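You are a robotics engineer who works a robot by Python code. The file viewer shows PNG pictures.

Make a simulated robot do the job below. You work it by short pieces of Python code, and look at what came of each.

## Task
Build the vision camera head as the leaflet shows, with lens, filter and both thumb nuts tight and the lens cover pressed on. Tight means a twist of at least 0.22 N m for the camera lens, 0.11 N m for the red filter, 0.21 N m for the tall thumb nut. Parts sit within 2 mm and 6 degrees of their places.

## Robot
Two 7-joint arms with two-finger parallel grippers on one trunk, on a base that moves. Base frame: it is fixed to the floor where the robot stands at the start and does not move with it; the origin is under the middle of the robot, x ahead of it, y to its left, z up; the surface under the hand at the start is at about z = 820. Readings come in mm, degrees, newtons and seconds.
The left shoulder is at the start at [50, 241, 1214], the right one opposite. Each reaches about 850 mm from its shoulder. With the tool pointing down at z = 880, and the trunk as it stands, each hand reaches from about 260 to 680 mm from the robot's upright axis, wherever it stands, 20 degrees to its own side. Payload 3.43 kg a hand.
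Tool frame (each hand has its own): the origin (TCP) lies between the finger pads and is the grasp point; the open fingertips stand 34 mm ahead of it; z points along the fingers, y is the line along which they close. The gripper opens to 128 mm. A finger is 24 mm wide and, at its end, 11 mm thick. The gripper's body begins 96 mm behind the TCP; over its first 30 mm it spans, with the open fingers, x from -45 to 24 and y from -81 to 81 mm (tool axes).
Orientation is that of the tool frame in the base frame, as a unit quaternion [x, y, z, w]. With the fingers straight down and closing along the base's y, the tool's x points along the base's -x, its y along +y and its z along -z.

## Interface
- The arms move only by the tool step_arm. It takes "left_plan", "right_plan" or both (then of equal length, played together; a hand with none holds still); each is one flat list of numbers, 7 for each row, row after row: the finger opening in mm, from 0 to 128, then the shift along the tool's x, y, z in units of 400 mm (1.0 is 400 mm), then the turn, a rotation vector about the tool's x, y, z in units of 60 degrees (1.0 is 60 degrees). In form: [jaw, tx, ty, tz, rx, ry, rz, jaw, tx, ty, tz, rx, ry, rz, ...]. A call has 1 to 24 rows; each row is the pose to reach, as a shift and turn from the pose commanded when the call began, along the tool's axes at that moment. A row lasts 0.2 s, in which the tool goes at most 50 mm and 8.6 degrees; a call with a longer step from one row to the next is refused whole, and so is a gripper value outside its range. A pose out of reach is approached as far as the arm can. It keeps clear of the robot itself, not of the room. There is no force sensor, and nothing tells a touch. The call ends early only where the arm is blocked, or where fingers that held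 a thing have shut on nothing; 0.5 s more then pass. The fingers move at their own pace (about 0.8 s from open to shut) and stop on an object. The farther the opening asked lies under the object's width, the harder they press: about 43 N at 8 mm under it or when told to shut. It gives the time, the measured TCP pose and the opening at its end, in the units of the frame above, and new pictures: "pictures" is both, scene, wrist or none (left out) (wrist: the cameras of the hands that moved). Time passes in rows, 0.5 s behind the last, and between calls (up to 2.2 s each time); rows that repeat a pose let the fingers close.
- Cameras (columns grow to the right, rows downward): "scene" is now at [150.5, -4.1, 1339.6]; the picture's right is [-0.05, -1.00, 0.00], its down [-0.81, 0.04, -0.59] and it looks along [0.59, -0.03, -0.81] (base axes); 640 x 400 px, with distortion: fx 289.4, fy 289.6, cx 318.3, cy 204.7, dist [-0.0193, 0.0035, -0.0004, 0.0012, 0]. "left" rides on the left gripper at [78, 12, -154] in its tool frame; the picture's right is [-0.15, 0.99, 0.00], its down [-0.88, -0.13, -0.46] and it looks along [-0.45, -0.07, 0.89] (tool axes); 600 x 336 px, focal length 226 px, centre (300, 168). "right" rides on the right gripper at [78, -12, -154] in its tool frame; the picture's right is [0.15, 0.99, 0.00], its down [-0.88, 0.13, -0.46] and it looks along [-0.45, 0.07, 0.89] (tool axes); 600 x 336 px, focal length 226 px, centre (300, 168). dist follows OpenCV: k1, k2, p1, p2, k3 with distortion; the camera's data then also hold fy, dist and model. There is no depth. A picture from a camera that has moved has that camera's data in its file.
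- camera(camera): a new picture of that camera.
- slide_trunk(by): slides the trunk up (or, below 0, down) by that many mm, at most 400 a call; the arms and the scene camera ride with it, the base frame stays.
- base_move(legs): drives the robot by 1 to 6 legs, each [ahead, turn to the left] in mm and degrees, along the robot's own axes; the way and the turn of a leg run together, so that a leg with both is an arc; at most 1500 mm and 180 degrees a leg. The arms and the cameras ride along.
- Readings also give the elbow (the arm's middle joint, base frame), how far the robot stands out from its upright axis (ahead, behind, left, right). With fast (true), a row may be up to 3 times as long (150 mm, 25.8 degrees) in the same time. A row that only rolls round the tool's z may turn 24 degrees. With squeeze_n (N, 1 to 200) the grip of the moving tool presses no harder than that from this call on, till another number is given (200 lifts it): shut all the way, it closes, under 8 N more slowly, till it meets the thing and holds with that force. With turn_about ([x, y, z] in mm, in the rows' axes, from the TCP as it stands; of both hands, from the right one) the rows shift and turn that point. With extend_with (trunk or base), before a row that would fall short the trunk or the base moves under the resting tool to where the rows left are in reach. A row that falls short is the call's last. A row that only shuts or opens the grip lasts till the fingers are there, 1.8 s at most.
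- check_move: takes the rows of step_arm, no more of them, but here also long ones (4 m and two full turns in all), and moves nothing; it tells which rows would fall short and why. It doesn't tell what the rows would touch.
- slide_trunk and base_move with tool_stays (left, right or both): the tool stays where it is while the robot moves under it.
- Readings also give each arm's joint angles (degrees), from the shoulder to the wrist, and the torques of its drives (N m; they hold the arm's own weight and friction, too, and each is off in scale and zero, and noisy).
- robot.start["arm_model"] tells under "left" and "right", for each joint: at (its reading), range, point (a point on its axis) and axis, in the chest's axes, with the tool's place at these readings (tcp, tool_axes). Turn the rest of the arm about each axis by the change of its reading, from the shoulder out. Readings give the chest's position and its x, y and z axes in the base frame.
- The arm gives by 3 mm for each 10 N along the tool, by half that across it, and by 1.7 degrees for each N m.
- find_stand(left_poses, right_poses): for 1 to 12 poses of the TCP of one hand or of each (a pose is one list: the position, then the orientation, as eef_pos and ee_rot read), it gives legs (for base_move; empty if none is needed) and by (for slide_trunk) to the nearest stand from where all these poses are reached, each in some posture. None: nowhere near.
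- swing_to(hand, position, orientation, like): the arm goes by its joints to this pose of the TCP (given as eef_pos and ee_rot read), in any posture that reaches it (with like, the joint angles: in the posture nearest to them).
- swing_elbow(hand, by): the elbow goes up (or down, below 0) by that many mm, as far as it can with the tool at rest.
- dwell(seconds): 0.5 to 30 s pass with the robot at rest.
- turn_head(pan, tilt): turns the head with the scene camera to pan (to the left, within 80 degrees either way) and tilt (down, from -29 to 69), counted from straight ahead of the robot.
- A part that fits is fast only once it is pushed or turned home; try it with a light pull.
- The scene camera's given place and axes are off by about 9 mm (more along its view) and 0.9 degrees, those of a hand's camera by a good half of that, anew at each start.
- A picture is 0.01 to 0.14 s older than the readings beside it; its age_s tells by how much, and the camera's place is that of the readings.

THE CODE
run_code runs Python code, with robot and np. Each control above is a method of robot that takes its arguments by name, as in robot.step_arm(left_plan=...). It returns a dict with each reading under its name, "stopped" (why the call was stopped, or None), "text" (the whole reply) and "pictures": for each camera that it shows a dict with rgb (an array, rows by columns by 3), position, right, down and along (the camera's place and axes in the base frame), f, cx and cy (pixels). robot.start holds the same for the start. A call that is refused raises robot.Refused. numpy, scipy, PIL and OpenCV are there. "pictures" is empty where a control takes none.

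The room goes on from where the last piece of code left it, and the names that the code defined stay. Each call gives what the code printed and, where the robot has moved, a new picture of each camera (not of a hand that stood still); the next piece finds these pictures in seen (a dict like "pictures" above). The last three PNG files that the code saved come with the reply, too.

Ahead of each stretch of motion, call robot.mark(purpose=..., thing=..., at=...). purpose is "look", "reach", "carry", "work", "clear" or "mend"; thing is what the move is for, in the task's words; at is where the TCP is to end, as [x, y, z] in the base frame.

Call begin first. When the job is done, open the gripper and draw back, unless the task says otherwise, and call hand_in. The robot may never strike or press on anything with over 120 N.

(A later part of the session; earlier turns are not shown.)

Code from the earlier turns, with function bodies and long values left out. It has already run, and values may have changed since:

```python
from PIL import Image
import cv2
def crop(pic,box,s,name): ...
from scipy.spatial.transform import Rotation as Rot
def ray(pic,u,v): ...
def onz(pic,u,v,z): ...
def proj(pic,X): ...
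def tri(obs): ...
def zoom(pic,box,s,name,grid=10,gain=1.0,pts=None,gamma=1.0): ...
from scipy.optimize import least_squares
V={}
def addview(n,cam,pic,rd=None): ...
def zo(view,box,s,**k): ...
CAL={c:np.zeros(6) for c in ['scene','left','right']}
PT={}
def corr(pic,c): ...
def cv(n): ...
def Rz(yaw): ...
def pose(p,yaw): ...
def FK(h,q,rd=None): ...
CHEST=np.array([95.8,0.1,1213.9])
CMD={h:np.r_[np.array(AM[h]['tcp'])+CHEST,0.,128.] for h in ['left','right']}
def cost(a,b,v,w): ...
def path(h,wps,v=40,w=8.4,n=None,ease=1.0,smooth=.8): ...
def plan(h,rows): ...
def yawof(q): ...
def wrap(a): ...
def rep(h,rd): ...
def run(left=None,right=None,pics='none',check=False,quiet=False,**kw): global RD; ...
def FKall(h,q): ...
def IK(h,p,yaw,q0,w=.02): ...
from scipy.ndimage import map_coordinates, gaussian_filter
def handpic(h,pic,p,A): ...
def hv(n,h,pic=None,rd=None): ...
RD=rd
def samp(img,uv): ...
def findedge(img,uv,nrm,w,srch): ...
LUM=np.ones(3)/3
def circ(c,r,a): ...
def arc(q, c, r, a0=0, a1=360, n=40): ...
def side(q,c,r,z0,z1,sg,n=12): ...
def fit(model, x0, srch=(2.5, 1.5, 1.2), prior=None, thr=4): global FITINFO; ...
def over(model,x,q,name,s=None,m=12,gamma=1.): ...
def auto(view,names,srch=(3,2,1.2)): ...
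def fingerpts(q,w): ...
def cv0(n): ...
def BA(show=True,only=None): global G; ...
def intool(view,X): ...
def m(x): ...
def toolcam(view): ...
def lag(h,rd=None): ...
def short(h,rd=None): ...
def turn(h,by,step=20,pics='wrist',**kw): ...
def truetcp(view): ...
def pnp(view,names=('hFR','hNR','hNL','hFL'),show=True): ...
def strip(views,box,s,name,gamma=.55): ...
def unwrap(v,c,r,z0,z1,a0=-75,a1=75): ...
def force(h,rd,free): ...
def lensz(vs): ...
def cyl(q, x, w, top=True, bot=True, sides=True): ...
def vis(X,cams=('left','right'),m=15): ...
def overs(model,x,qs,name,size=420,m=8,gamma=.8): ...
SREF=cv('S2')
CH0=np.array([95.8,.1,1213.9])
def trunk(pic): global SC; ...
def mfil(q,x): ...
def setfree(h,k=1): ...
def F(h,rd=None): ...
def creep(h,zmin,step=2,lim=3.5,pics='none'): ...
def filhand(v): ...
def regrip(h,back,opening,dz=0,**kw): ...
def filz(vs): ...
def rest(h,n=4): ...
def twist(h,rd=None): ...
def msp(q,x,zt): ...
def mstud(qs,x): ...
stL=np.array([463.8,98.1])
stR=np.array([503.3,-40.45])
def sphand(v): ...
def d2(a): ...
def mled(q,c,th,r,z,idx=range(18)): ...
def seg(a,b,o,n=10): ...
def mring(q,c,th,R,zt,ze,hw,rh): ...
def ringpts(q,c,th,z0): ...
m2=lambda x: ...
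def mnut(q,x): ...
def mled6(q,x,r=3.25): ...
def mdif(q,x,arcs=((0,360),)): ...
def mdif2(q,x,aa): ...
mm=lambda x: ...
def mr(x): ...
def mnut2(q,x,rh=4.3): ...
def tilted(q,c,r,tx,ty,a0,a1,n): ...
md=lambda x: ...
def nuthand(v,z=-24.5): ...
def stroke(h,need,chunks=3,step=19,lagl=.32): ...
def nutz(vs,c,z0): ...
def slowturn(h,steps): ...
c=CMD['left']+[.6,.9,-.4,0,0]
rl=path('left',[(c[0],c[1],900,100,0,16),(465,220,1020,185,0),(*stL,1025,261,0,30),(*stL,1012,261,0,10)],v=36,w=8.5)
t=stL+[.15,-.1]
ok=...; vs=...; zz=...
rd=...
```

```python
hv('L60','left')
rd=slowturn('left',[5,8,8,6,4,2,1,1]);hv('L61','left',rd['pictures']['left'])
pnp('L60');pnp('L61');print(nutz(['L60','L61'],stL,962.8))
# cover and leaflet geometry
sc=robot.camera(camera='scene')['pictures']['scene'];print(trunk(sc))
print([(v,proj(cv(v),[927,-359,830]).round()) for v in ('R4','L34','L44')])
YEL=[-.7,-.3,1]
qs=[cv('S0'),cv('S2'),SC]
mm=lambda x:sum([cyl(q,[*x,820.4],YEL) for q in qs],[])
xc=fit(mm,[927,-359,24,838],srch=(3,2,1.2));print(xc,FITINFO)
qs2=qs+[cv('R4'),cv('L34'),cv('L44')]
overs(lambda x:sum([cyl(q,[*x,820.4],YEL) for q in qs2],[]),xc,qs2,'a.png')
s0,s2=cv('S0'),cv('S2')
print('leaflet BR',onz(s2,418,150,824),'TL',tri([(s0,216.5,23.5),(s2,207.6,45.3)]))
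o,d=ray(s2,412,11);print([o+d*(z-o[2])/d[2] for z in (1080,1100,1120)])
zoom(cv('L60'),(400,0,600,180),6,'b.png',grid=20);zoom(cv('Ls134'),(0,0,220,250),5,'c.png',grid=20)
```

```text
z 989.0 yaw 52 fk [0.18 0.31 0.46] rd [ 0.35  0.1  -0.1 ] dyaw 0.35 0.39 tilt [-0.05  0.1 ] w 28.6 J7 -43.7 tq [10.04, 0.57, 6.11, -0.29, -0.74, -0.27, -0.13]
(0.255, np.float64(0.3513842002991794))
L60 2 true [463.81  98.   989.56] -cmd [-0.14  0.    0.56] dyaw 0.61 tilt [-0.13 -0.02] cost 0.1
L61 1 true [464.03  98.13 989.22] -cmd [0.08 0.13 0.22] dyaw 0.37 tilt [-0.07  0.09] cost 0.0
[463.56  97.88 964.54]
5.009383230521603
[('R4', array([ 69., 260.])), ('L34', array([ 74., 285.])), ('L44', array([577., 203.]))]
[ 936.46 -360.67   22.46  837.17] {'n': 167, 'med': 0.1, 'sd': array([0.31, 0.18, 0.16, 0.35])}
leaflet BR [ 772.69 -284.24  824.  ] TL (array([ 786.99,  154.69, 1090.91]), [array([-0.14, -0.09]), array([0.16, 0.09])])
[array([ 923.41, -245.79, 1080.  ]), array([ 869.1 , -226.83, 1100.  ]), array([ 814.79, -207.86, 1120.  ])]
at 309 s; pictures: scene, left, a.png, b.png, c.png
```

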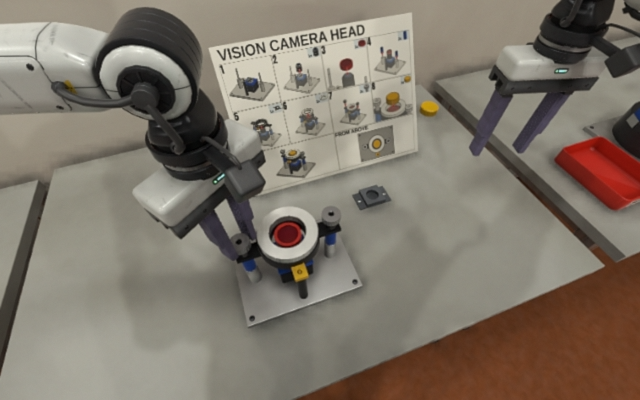

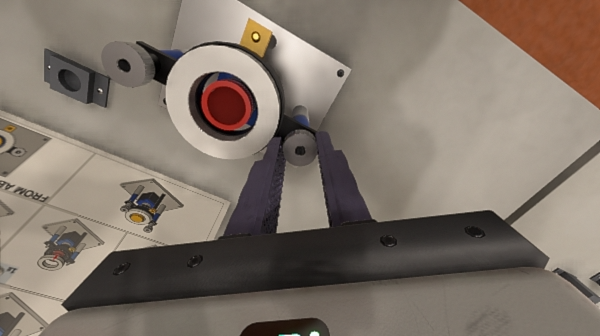

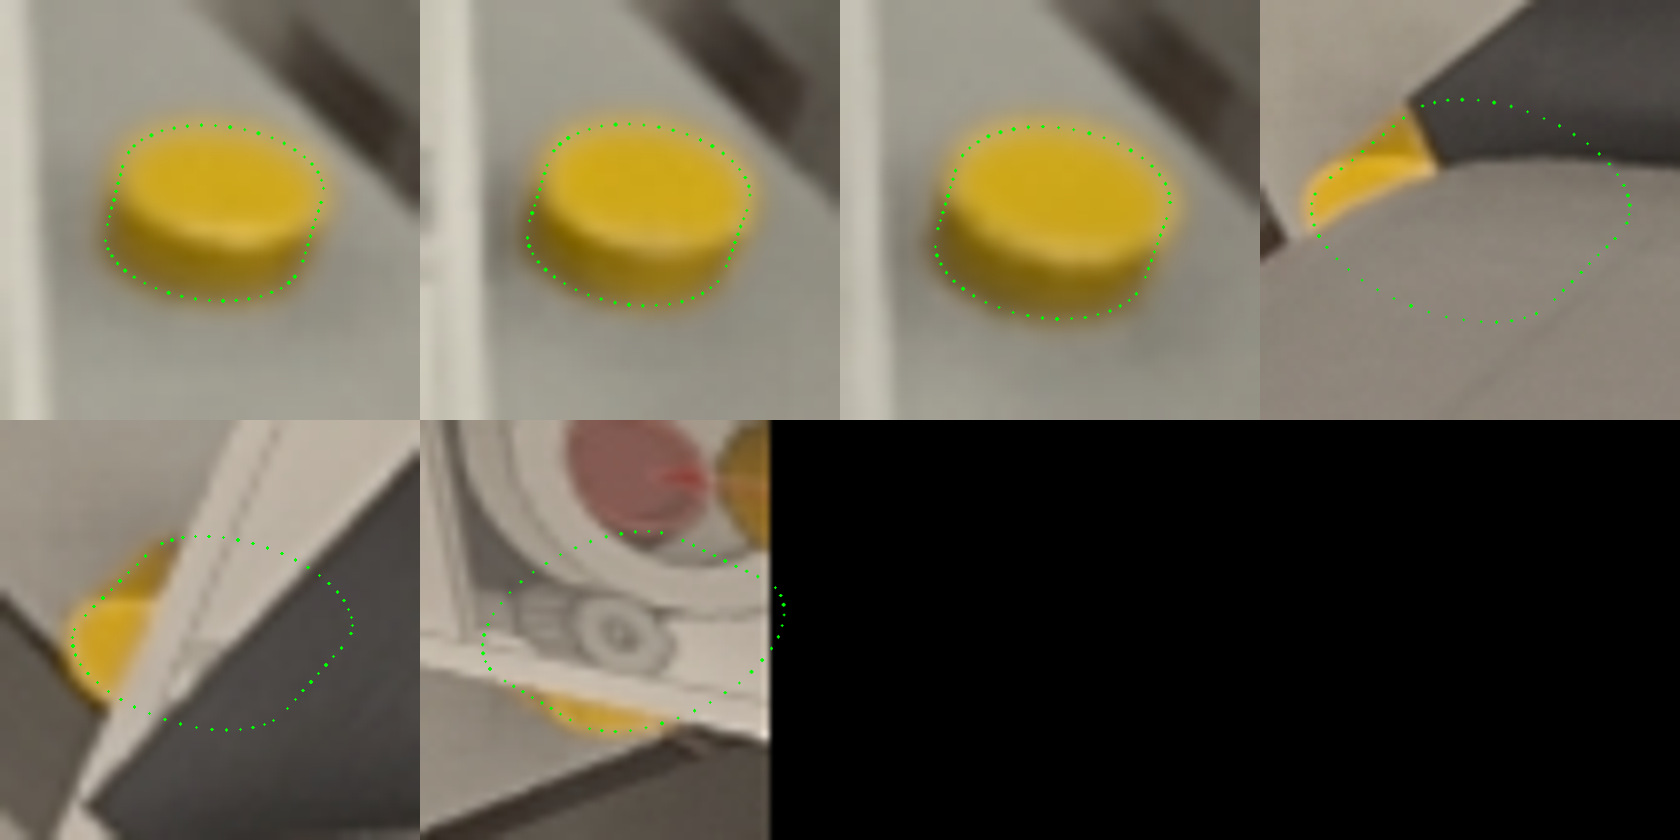

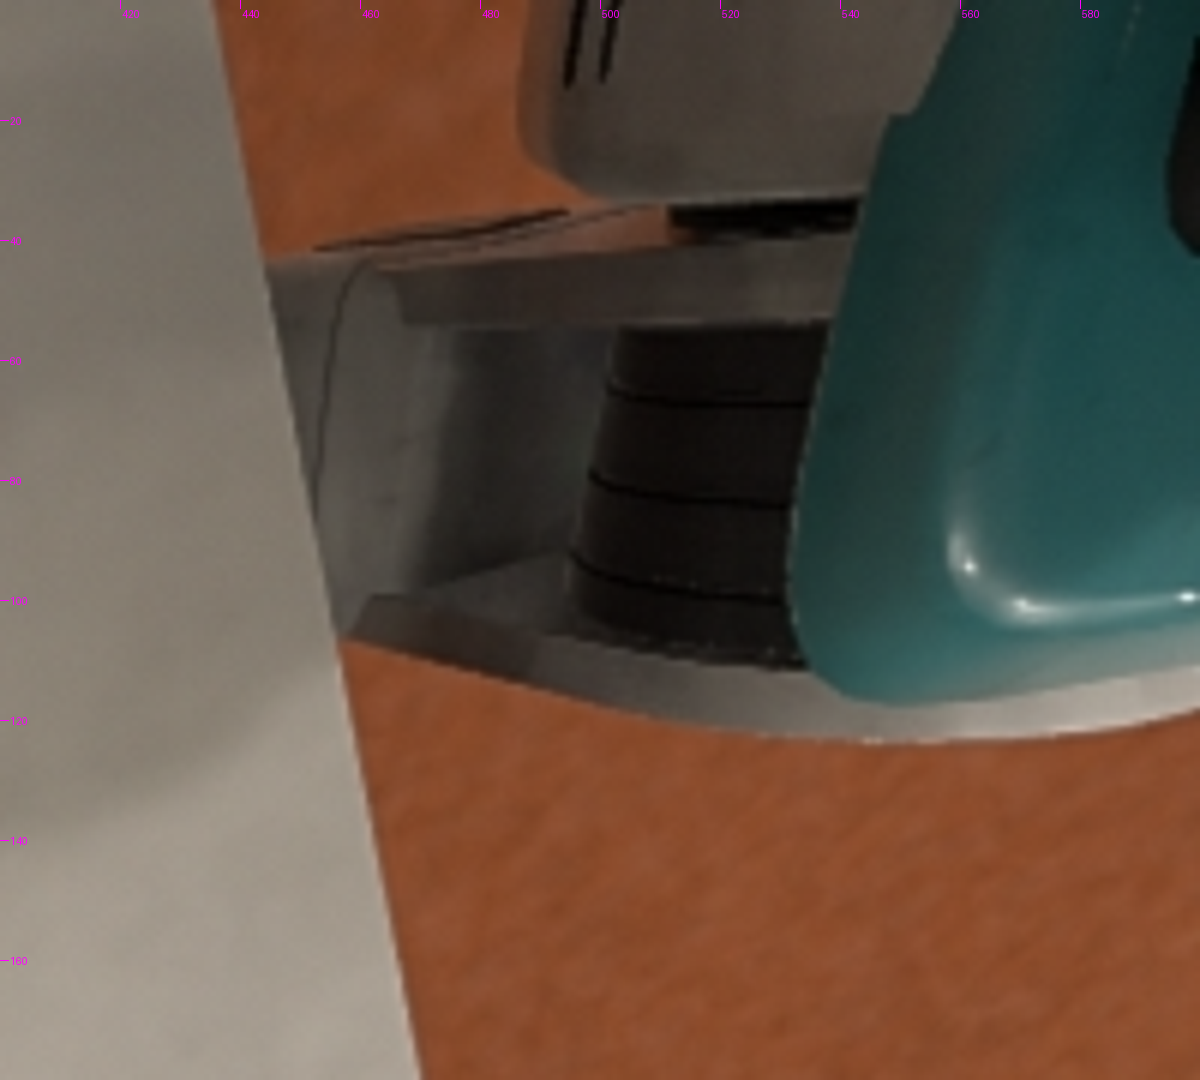

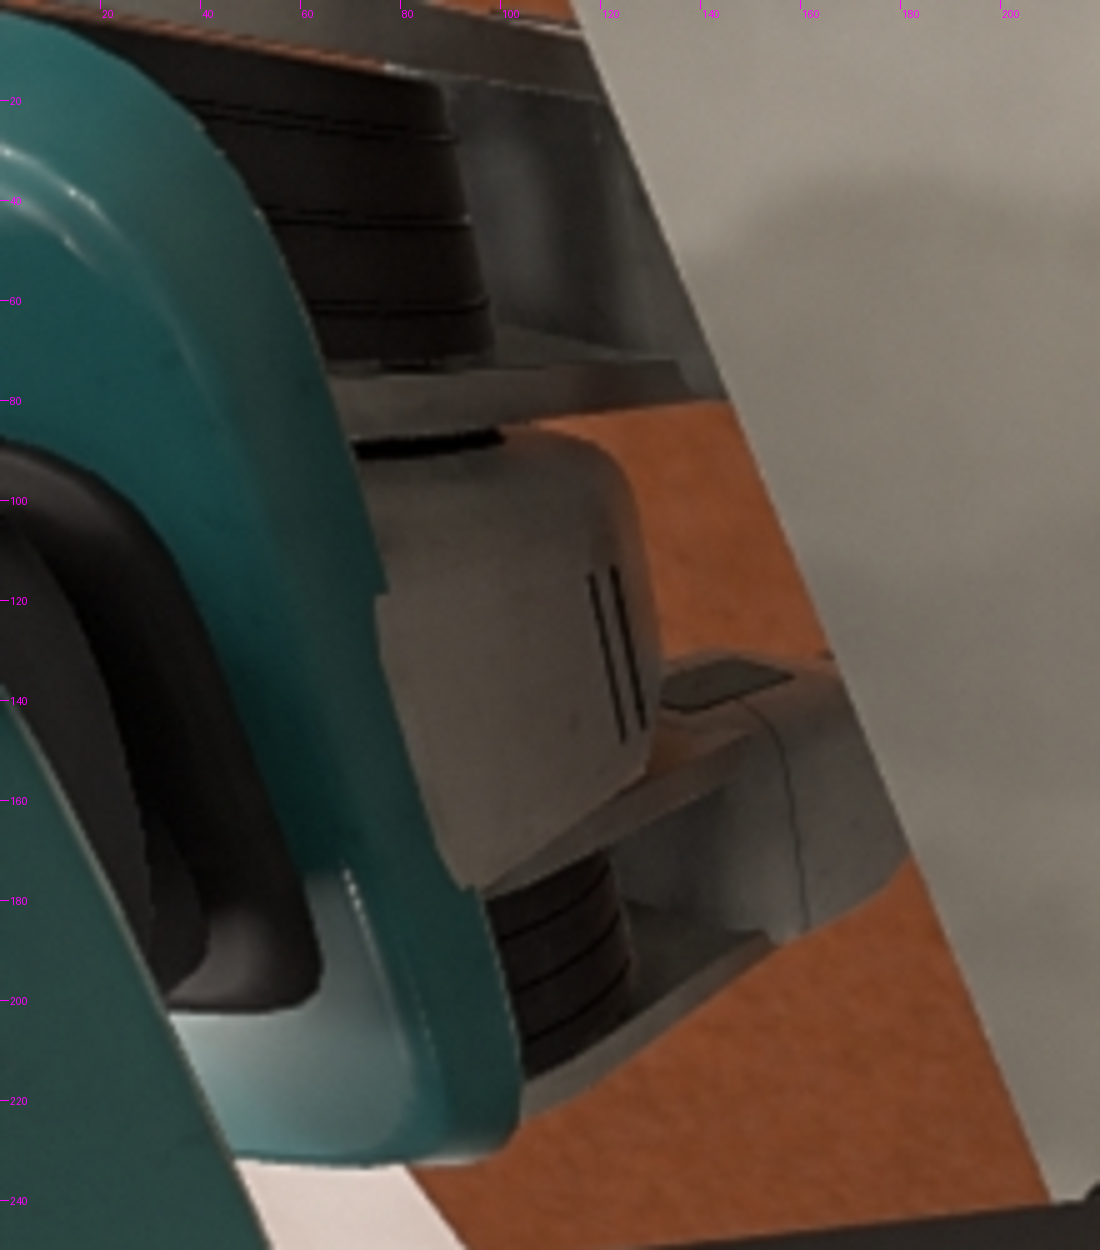

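```python
vs=[v for v in V if V[v]['cam']!='scene' and v not in ('L0','R0')]
xsg,ysg=np.meshgrid(np.arange(500,-300,-4.),np.arange(600,-700,-4.),indexing='ij')
def floormask(rgb):
    a=gaussian_filter(rgb.astype(float),(1,1,0));r,g,b=a[...,0],a[...,1],a[...,2]
    m=(r>1.45*g)&(r<2.3*g)&(g>1.3*b)&(r>70)
    return cv2.erode(m.astype(np.uint8),np.ones((3,3),np.uint8))>0
qsall=[cv(v) for v in vs]+[cv('S2')];ms=[floormask(q['rgb']) for q in qsall]
ims=[]
for z in (820,760,600,300,60):
    X=np.c_[xsg.ravel(),ysg.ravel(),np.full(xsg.size,z)];cnt=np.zeros(len(X))
    for q,m_ in zip(qsall,ms):
        u=proj(q,X);H,W=m_.shape;ok=((X-q['position'])@q['along']>50)&(u[:,0]>0)&(u[:,0]<W-1)&(u[:,1]>0)&(u[:,1]<H-1)
        cnt[ok]+=m_[u[ok,1].astype(int),u[ok,0].astype(int)]
    im=np.where(cnt.reshape(xsg.shape)[...,None]>0,[240,240,240],[70,70,70]).astype(np.uint8)
    im[(xsg%100==0)|(ysg%100==0)]=[120,160,220]
    im[abs(xsg*.962+ysg*.274-269)<3]=[255,0,0];im[np.hypot(xsg-96,ysg)<10]=[0,200,0]
    ims.append(im)
ims.append(ims[0]*0)
Image.fromarray(np.vstack([np.hstack(ims[:2]),np.hstack(ims[2:4]),np.hstack(ims[4:])])).resize((1300,1200),Image.NEAREST).save('a.png')
a,b=cv('L60'),cv('Ls134')
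for n_,p1,p2 in [('pelvis notch',(915,112),(386,592)),('slit end',(571,86),(615,568)),('leg inner corner',(402,324),(680,362)),('black corner',(668,207),(504,430))]:
    print(n_,tri([(a,400+p1[0]/6,p1[1]/6),(b,p2[0]/5,p2[1]/5)]))
zoom(cv('L44'),(0,20,220,300),4,'b.png',grid=20,gamma=.7);zoom(cv('R9'),(400,0,600,300),4,'c.png',grid=20,gamma=.7)
print('edge',onz(a,400+217/6,0,820.4),onz(a,400+424/6,180,820.4),onz(b,570/5,0,820.4),onz(b,1051/5,1204/5,820.4))
```

```text
pelvis notch (array([167.57,  45.78, 842.4 ]), [array([-2.32,  0.42]), array([-1.81,  0.1 ])])
slit end (array([166.96,  30.92, 755.73]), [array([-0.95,  0.2 ]), array([-0.76,  0.01])])
leg inner corner (array([146.62,  87.33, 673.93]), [array([-0.77,  0.11]), array([-0.74, -0.06])])
black corner (array([117.23,  64.55, 728.19]), [array([-1.41,  0.24]), array([-1.26, -0.04])])
edge [283.19   1.66 820.4 ] [208.02 263.75 820.4 ] [230.37 190.46 820.4 ] [ 333.55 -173.    820.4 ]
at 309 s; pictures: a.png, b.png, c.png
```

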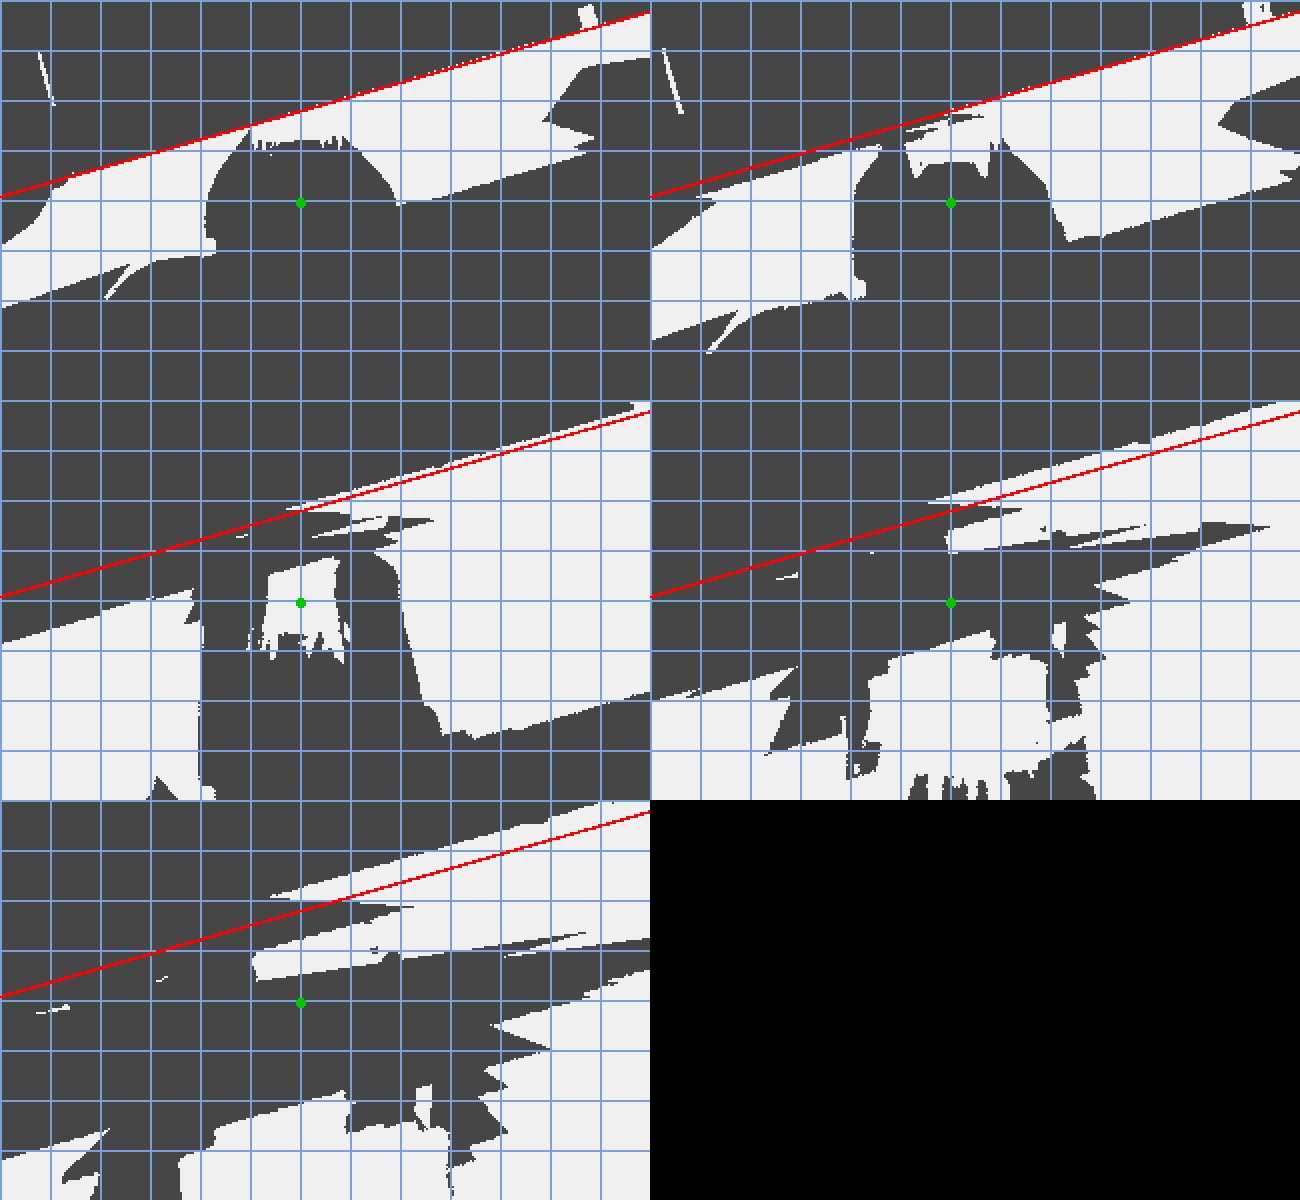

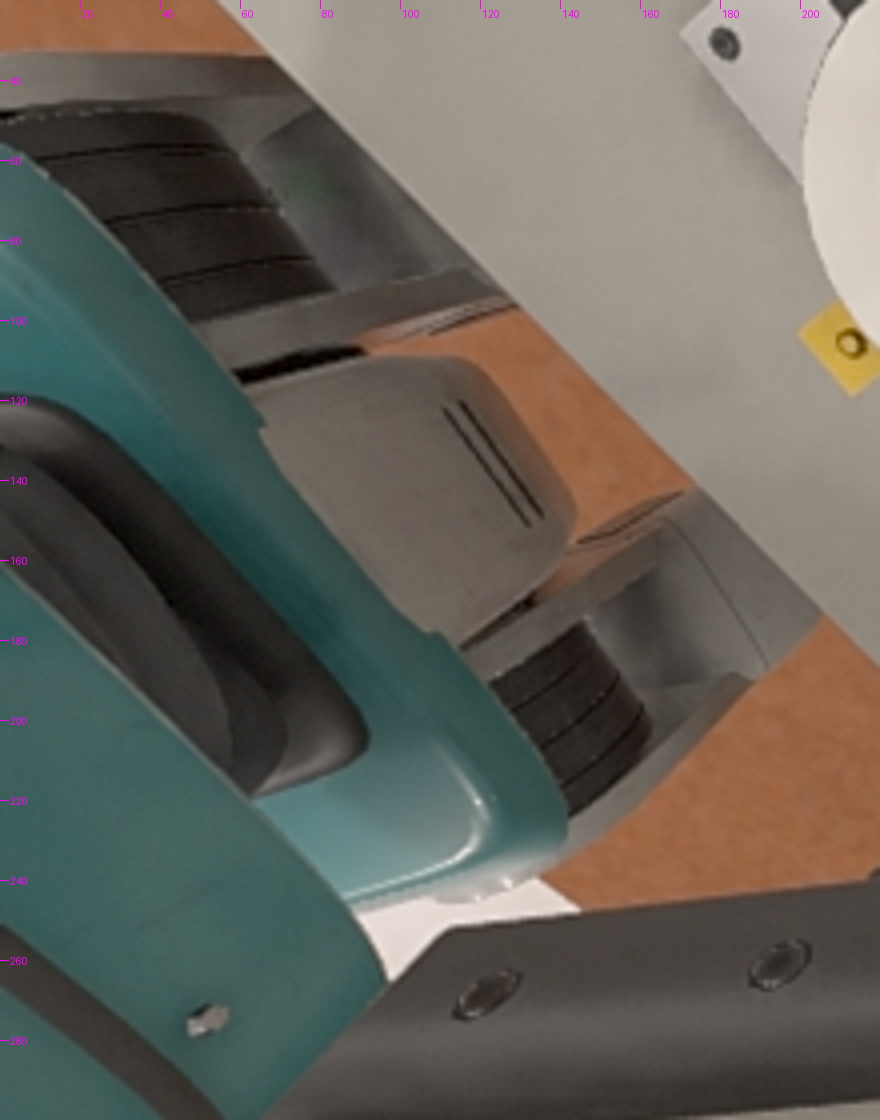

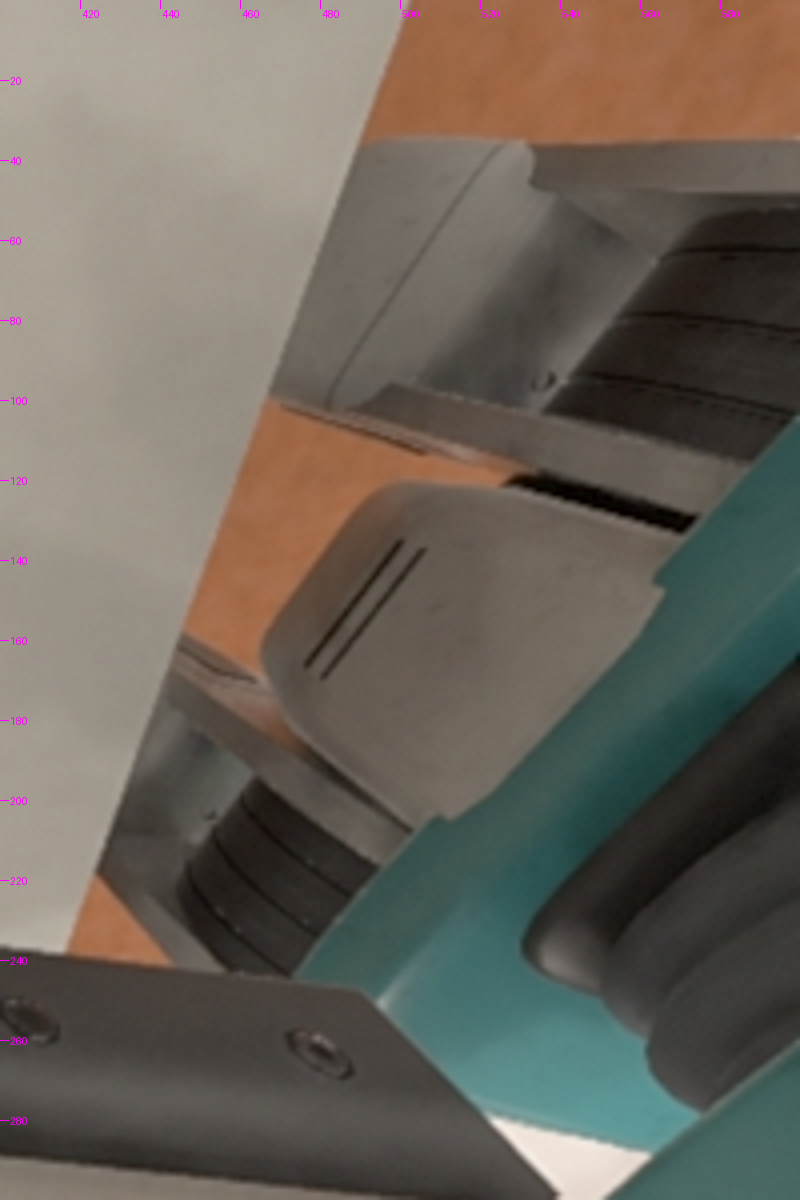

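```python
xg,yg=np.meshgrid(np.arange(1200,-1800,-5.),np.arange(1800,-2200,-5.),indexing='ij')
X=np.c_[xg.ravel(),yg.ravel(),np.zeros(xg.size)];im=np.full((len(X),3),60,np.uint8)
for q,m_ in zip(qsall,ms):
    u=proj(q,X);H,W=m_.shape;ok=((X-q['position'])@q['along']>50)&(u[:,0]>0)&(u[:,0]<W-1)&(u[:,1]>0)&(u[:,1]<H-1)
    i=np.where(ok)[0];vv,uu=u[ok,1].astype(int),u[ok,0].astype(int);col=q['rgb'][vv,uu];k=m_[vv,uu]|((col.min(1)>190)&(X[i,0]<-100))
    im[i[k]]=col[k]
im=im.reshape(*xg.shape,3);im[(xg%500==0)|(yg%500==0)]=[120,160,220];im[abs(xg*.962+yg*.274-273)<4]=[255,0,0];im[np.hypot(xg-96,yg)<20]=[0,200,0];im[np.hypot(xg-174,yg+283)<20]=[255,255,0]
Image.fromarray(im).resize((1200,900)).save('a.png')
def torobot(p,st):
    d=np.array(p[:2])-st[:2];return np.array([d@d2(st[2]),d@d2(st[2]+90),p[2]])+[CHEST[0],CHEST[1],0]
for st in ([174,-283,41],[180,-300,41],[185,-300,38]):
    st=np.array(st,float);print(st,st[:2]@d2(15.9))
    for p,y in (((936,-361,860),16),((936,-361,940),16),((483.5,28.8,990),16)):
        print('  ',torobot(p,st),IK('right',torobot(p,st),y-st[2],RD['right_joint angles']))
```

```text
[ 174. -283.   41.] 89.81252897160438
   [ 619.72 -558.68  860.  ] (array([  77.6 ,   53.7 ,  -94.93,   42.24,  -83.79,   74.53, -166.98]), np.float64(0.015069361419956915), array([ 340.43, -479.09, 1173.88]))
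   [ 619.72 -558.68  940.  ] (array([  87.51,   57.65,  -95.37,   48.81,  -86.07,   83.48, -164.  ]), np.float64(0.010190825491178205), array([ 328.29, -492.31, 1208.62]))
   [533.94  32.37 990.  ] (array([ 94.06,   6.72, -93.6 ,  85.57, -85.74,  87.2 , -76.38]), np.float64(0.010189906329475607), array([ 455.33, -257.49, 1239.14]))
[ 180. -300.   41.] 90.9256701111283
   [ 626.34 -541.92  860.  ] (array([  77.99,   52.99,  -95.25,   44.36,  -84.36,   74.45, -164.07]), np.float64(0.013168092119388531), array([ 343.54, -476.63, 1174.48]))
   [ 626.34 -541.92  940.  ] (array([  87.66,   56.78,  -95.44,   50.65,  -86.29,   83.45, -161.27]), np.float64(0.008984373350041484), array([ 332.12, -489.49, 1208.89]))
   [540.57  49.13 990.  ] (array([ 93.91,   3.31, -93.55,  80.94, -85.62,  87.33, -77.59]), np.float64(0.009778633416341168), array([ 455.8 , -239.02, 1238.38]))
[ 185. -300.   38.] 95.73437665887435
   [ 650.04 -510.33  860.  ] (array([  78.26,   47.8 ,  -94.83,   41.54,  -85.04,   75.11, -164.57]), np.float64(0.015974365218836228), array([ 363.84, -457.32, 1171.37]))
   [ 650.04 -510.33  940.  ] (array([  87.52,   51.65,  -95.12,   48.2 ,  -86.43,   83.7 , -161.57]), np.float64(0.010878984854837957), array([ 353.54, -471.83, 1207.64]))
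   [533.45  75.42 990.  ] (array([ 93.82,  -1.23, -93.39,  77.58, -85.53,  87.43, -79.4 ]), np.float64(0.009504947499845135), array([ 454.7 , -214.45, 1237.86]))
at 309 s; pictures: a.png
```

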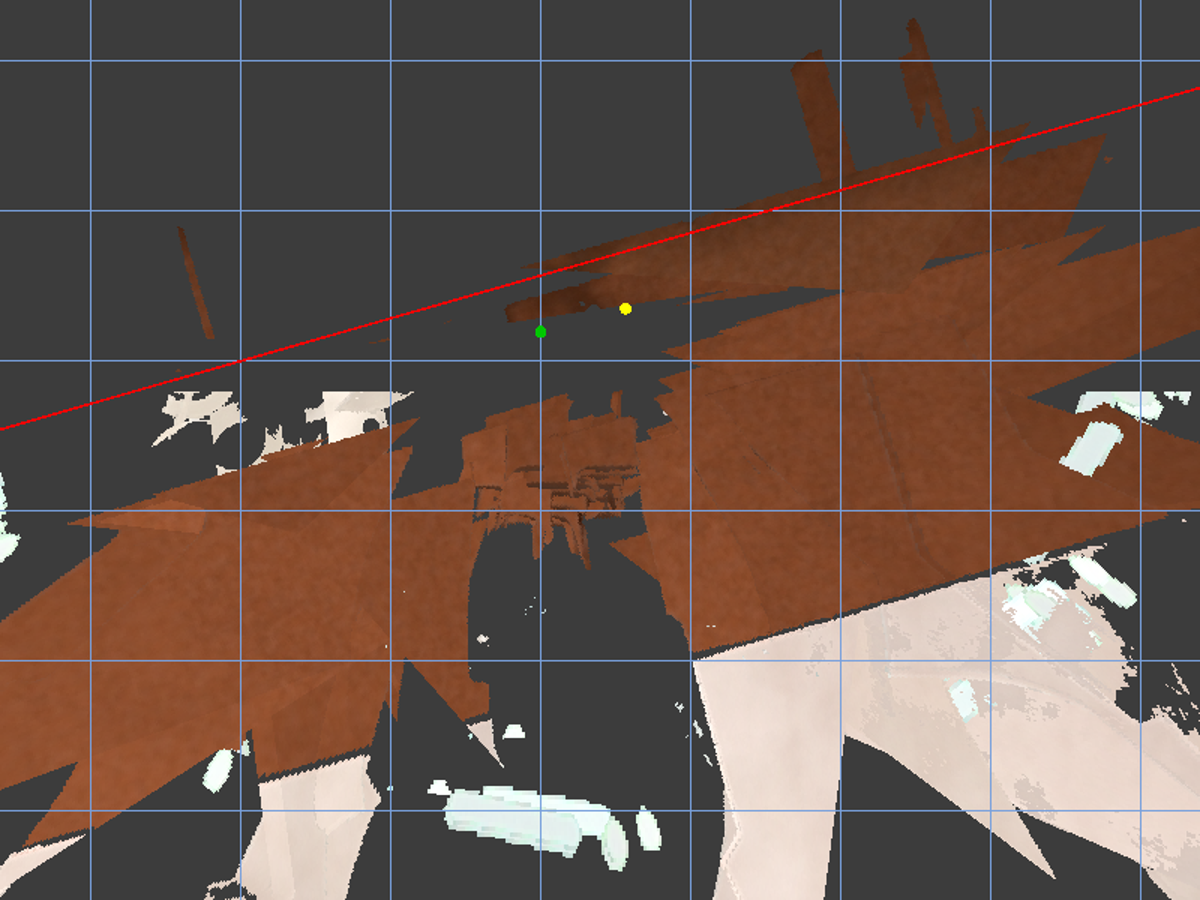

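```python
def drive(st,legs):
    st=np.array(st,float)
    for s_,a in legs:
        k=s_*np.sinc(np.radians(a)/2/np.pi);st=np.r_[st[:2]+k*d2(st[2]+a/2),st[2]+a]
    return st
GOAL=np.array([180,-300,39.5])
sol=least_squares(lambda x:(drive([96,0,0],[[-181,-74],[x[0],0],[x[1],113.5]])-GOAL)[:2],[300,140]).x;print(sol)
robot.mark(purpose="clear",thing="tall thumb nut",at=[440,290,1050])
c=CMD['left'].copy();c[4]=42
run(left=[c],quiet=True)
rl=path('left',[(c[0],c[1],1020,c[3],42,15),(440,290,1050,20,60)],v=36)
rr=path('right',[(500,-420,1040,-23.5,68)],v=22)
run(rl,rr,check=True)
rd=run(rl,rr,pics='scene')
print(trunk(rd['pictures']['scene']));SCF=SC
for c_ in (stL,stR): print('nut top',fit(lambda x:[(SC,arc(SC,[*c_,x[0]],15,110,250,25),None),(SC,arc(SC,[*c_,x[0]],4.5,n=24),LUM)],[963],srch=(1.5,1.2)),FITINFO)
zoom(SC,(215,195,355,305),9,'a.png',gamma=.7)
```

```text
[380.97 141.01]
10 every row is in reach
l cmd [ 440.  290. 1050.   20.   60.] rd [-0.7 -1.2 -0.1] fk [-0.54 -1.21 -2.15] dyaw -0.08 -0.09 tilt [0.09 0.13] [0.03 0.13] w 60.1 
    q [101.5, 71.1, -88.8, 127.8, -79.7, 97.3, -102.7] tq [6.61, -1.88, 4.53, 0.1, -0.16, -0.01, 0.17] 
r cmd [ 500.  -420.  1040.   -23.5   68. ] rd [-0.2  1.1  0.2] fk [-0.6   0.31 -1.04] dyaw -0.04 0.00 tilt [0.16 0.2 ] [0.15 0.18] w 67.2 
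    q [99.8, 78.4, -90.8, 105.8, -85.6, 97.7, -128.8] tq [9.38, -1.94, 6.69, -0.2, 0.03, 0.0, -0.03] 
6.576904390826997
nut top [963.96] {'n': 49, 'med': 0.1, 'sd': array([0.19])}
nut top [964.5] {'n': 49, 'med': 0.19, 'sd': array([0.21])}
at 312 s; pictures: scene, right, left, a.png
```

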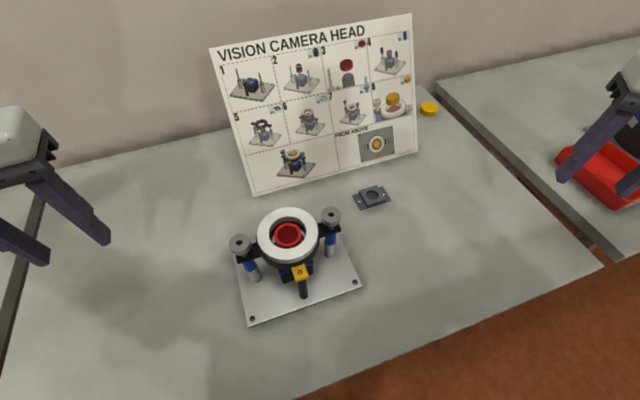

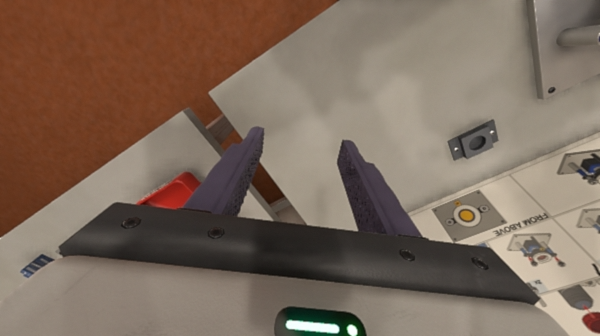

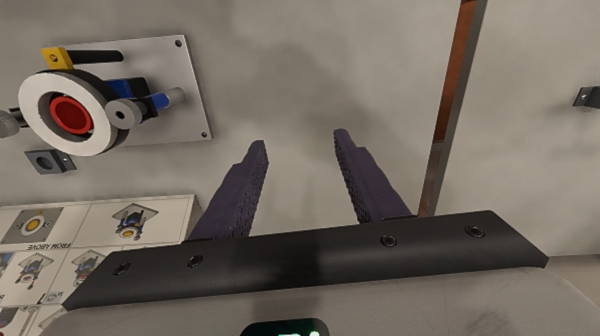

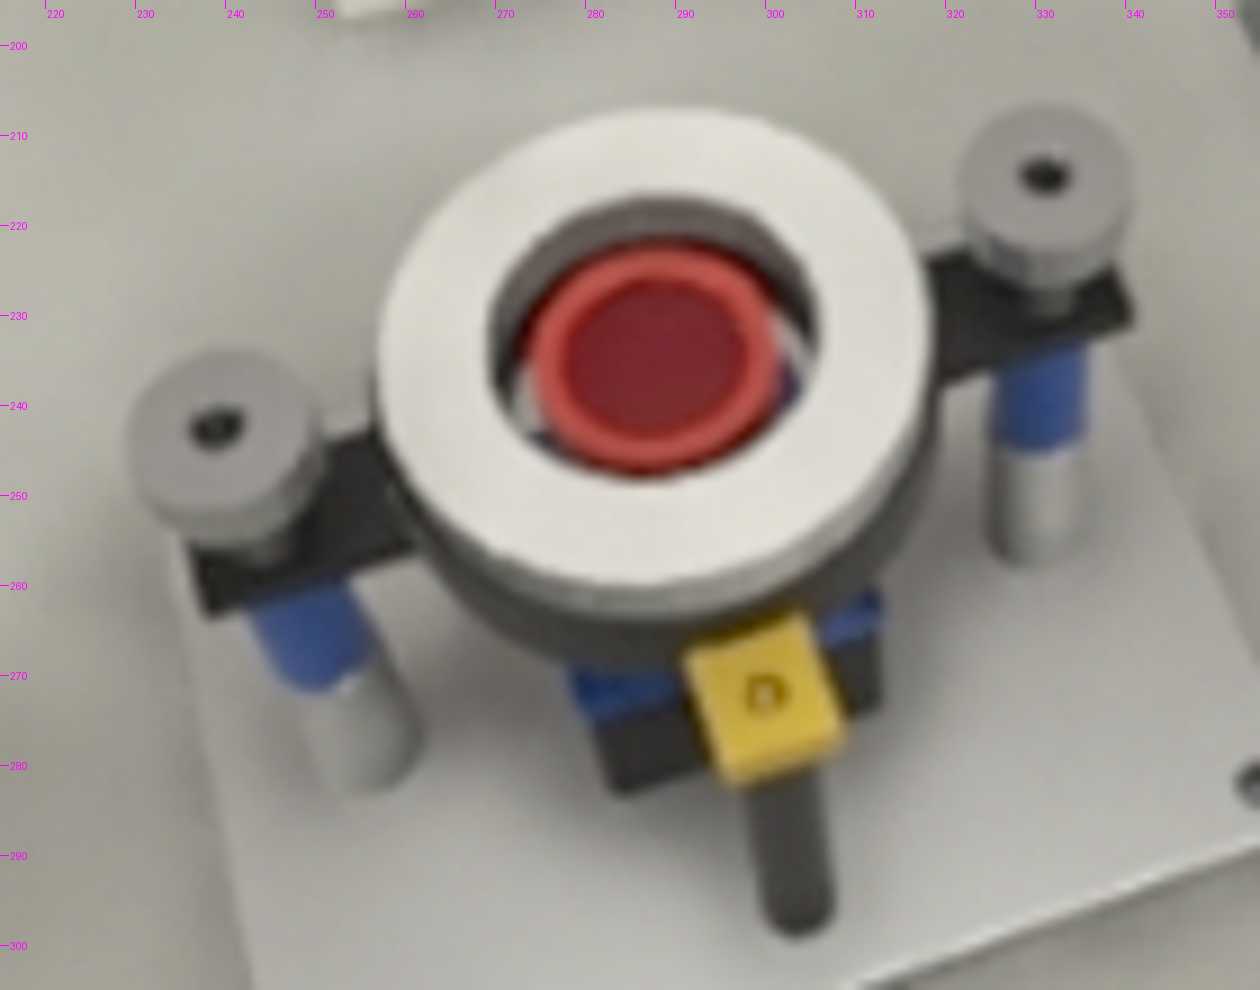

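```python
hv('L62','left');hv('R62','right');pnp('L62');RDpre=RD;CHpre=CHEST.copy()
robot.mark(purpose="reach",thing="lens cover",at=[936,-361,864])
rd=robot.base_move(legs=[[-181,-74],[300,0]]);print(rd['text'])
assert not rd['stopped']
def stand(rd):
    a=rd['chest axes'][0];return np.r_[rd['chest position'][:2],np.degrees(np.arctan2(a[1],a[0]))]
st=stand(rd);print(st,drive([96,0,0],[[-181,-74],[300,0]]))
assert abs(st[2]+74)<6 and st[:2]@d2(15.9)<20
sol=least_squares(lambda x:(drive(st,[[x[0],0],[x[1],GOAL[2]-st[2]]])-GOAL)[:2],[80,140]).x;print(sol)
rd=robot.base_move(legs=[[float(sol[0]),0],[float(sol[1]),float(GOAL[2]-st[2])]]);print(rd['text']);RD=rd
```

```text
L62 2 true [ 439.95  289.12 1049.95] -cmd [-0.05 -0.88 -0.05] dyaw -0.06 tilt [0.06 0.12] cost 0.4
time_s: 317.2
left_eef_pos: [409.1, -436.8, 1049.0]
left_ee_rot: [0.46, 0.888, 0.0, 0.003]
left_width: 60.1
left_joint angles: [101.5, 71.2, -88.7, 127.8, -79.7, 97.4, -102.6]
left_joint torques: [6.99, -1.71, 4.78, -0.1, -0.22, -0.19, 0.18]
left_elbow: [593.9, -204.4, 1242.8]
right_eef_pos: [-259.2, -680.8, 1040.1]
right_ee_rot: [0.757, 0.654, 0.0, 0.002]
right_width: 67.2
right_joint angles: [99.7, 78.4, -90.8, 105.9, -85.6, 97.6, -128.8]
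right_joint torques: [9.89, -1.69, 6.83, 0.13, 0.0, -0.02, 0.0]
right_elbow: [-448.3, -448.2, 1233.2]
trunk travel left (down, up): [-391.0, 10.0]
robot x, y, heading: [39.3, -181.2, -74.9]
stands out: [450.0, 280.0, 590.0, 601.0]
chest position: [41.8, -180.8, 1219.9]
chest axes: [[0.2606, -0.9654, 0.0007], [0.9654, 0.2606, 0.0], [-0.0002, 0.0007, 1.0]]
head pan, tilt: [-2.9, 54.1]
[  41.8  -180.8   -74.89] [  43.98 -186.86  -74.  ]
[ 85.12 144.63]
time_s: 323.1
left_eef_pos: [267.4, 137.2, 1050.5]
left_ee_rot: [-0.49, 0.872, 0.001, 0.002]
left_width: 60.1
left_joint angles: [101.5, 71.3, -88.6, 127.9, -79.7, 97.4, -102.6]
left_joint torques: [5.91, -2.33, 4.5, -0.52, -0.18, -0.18, 0.14]
left_elbow: [-20.0, 212.0, 1244.3]
right_eef_pos: [758.2, -380.3, 1039.5]
right_ee_rot: [-0.132, 0.991, 0.001, 0.001]
right_width: 67.2
right_joint angles: [99.6, 78.5, -90.7, 106.0, -85.7, 97.7, -128.8]
right_joint torques: [9.92, -1.43, 6.83, 0.19, 0.13, -0.05, -0.05]
right_elbow: [620.1, -646.0, 1231.8]
trunk travel left (down, up): [-391.0, 10.0]
robot x, y, heading: [179.6, -307.2, 38.8]
stands out: [450.0, 280.0, 590.0, 601.0]
chest position: [180.7, -303.7, 1219.8]
chest axes: [[0.7803, 0.6254, 0.0002], [-0.6254, 0.7803, 0.0], [-0.0001, -0.0001, 1.0]]
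head pan, tilt: [-2.9, 54.1]
cut short: leg 2
at 323 s; pictures: scene, right, left
```

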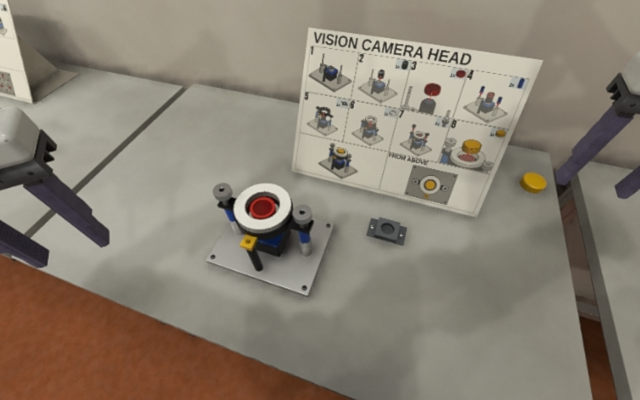

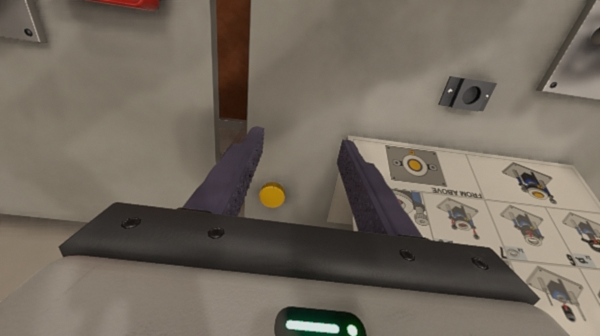

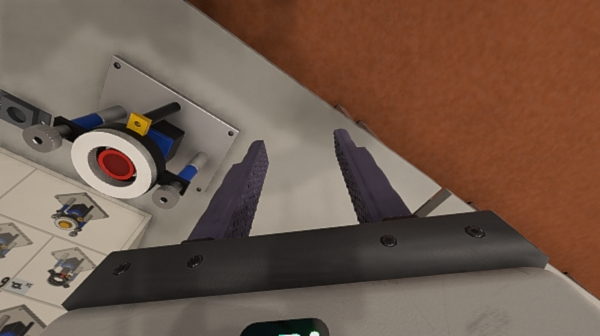

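```python
print(rd['stopped'])
FK0=FK;FKall0=FKall;ST=stand(rd)
def Rb(): return Rot.from_euler('z',ST[2],degrees=True).as_matrix()
def toworld(p): return (np.array(p)-[*CH0[:2],0])@Rb().T+[*ST[:2],0]
def FK(h,q,rd=None):
    p,A=FK0(h,q);return toworld(p),Rb()@A
def FKall(h,q):
    ps,ax=FKall0(h,q);return toworld(ps),ax@Rb().T
def scam(pic,dz): return dict(SREF,rgb=pic['rgb'],position=toworld(SREF['position']+[0,0,dz]),**{k:Rb()@SREF[k] for k in ('right','down','along')})
def hcam(h,pic,rd): return corr(handpic(h,pic,*FK(h,rd[h+'_joint angles'])),CAL[h])
def mb(x):
    ST[:]=x[:3];CHEST[:]=CH0+[0,0,x[3]]
    return [(q,arc(SREF,PT[n],4.6),LUM) for q,ns in ((scam(seen['scene'],x[3]),('hNL','hNR','hFR')),(hcam('left',seen['left'],rd),('hNL','hNR','hFL')),(hcam('right',seen['right'],rd),('hFR',))) for n in ns]
x=fit(mb,[*ST,6.6],srch=(3,2,1.2));mb(x);print(x,FITINFO)
SC=scam(seen['scene'],x[3])
def trunk(pic):
    global SC
    d0=pic['position'][2]-V['S2']['pic']['position'][2]
    x=fit(lambda x:[(scam(pic,x[0]),arc(SREF,PT[n],4.6),LUM) for n in ('hNL','hNR')],[d0]);SC=scam(pic,x[0]);CHEST[:]=CH0+[0,0,x[0]];return x[0]
for h in CMD: CMD[h][:3]=toworld(CMD[h][:3]);CMD[h][3]+=ST[2];rep(h,rd)
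hv('R70','right');hv('L70','left');pnp('R70');pnp('L70')
qs=[cv('R70'),SC,cv('S2')];YEL=[-.3,-.2,1]
mm=lambda x:sum([cyl(q,[*x,820.4],YEL) for q in qs],[])
xc=fit(mm,[936,-361,23.5,837],srch=(3,2,1.2));print(xc,FITINFO);overs(mm,xc,qs,'a.png')
zoom(SC,(425,120,515,185),12,'b.png',grid=0)
zoom(np.rot90(cv('R70')['rgb'],2),(0,90,290,215),5,'c.png',grid=0)
q=cv('R70');print('leaflet corner',onz(q,349,136,824),'rear foot',onz(q,327,222,821))
```

```text
None
[ 182.28 -304.31   38.9     6.21] {'n': 280, 'med': 0.21, 'sd': array([0.23, 0.2 , 0.04, 0.11])}
l cmd [ 268.12  137.45 1050.     58.9    60.  ] rd [-0.72 -0.25  0.5 ] fk [-0.3  -0.84 -0.16] dyaw -0.23 0.10 tilt [0.14 0.21] [0.05 0.21] w 60.1 
    q [101.5, 71.3, -88.6, 127.9, -79.7, 97.4, -102.6] tq [5.91, -2.33, 4.5, -0.52, -0.18, -0.18, 0.14] 
r cmd [ 760.65 -377.45 1040.     15.4    68.  ] rd [-2.45 -2.85 -0.5 ] fk [-1.32 -0.67 -0.66] dyaw -0.22 0.09 tilt [0.1  0.13] [0.01 0.13] w 67.2 
    q [99.6, 78.5, -90.7, 106.0, -85.7, 97.7, -128.8] tq [9.92, -1.43, 6.83, 0.19, 0.13, -0.05, -0.05] 
R70 1 true [ 758.25 -378.44 1039.53] -cmd [-2.4  -0.99 -0.47] dyaw -0.06 tilt [0.04 0.13] cost 0.5
L70 3 true [ 267.77  136.98 1049.1 ] -cmd [-0.35 -0.47 -0.9 ] dyaw -0.07 tilt [0.08 0.21] cost 0.7
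[ 936.97 -359.73   23.09  836.07] {'n': 168, 'med': 0.2, 'sd': array([0.26, 0.13, 0.13, 0.33])}
leaflet corner [ 773.78 -281.99  824.  ] rear foot [ 960.22 -228.93  821.  ]
at 323 s; pictures: a.png, b.png, c.png
```

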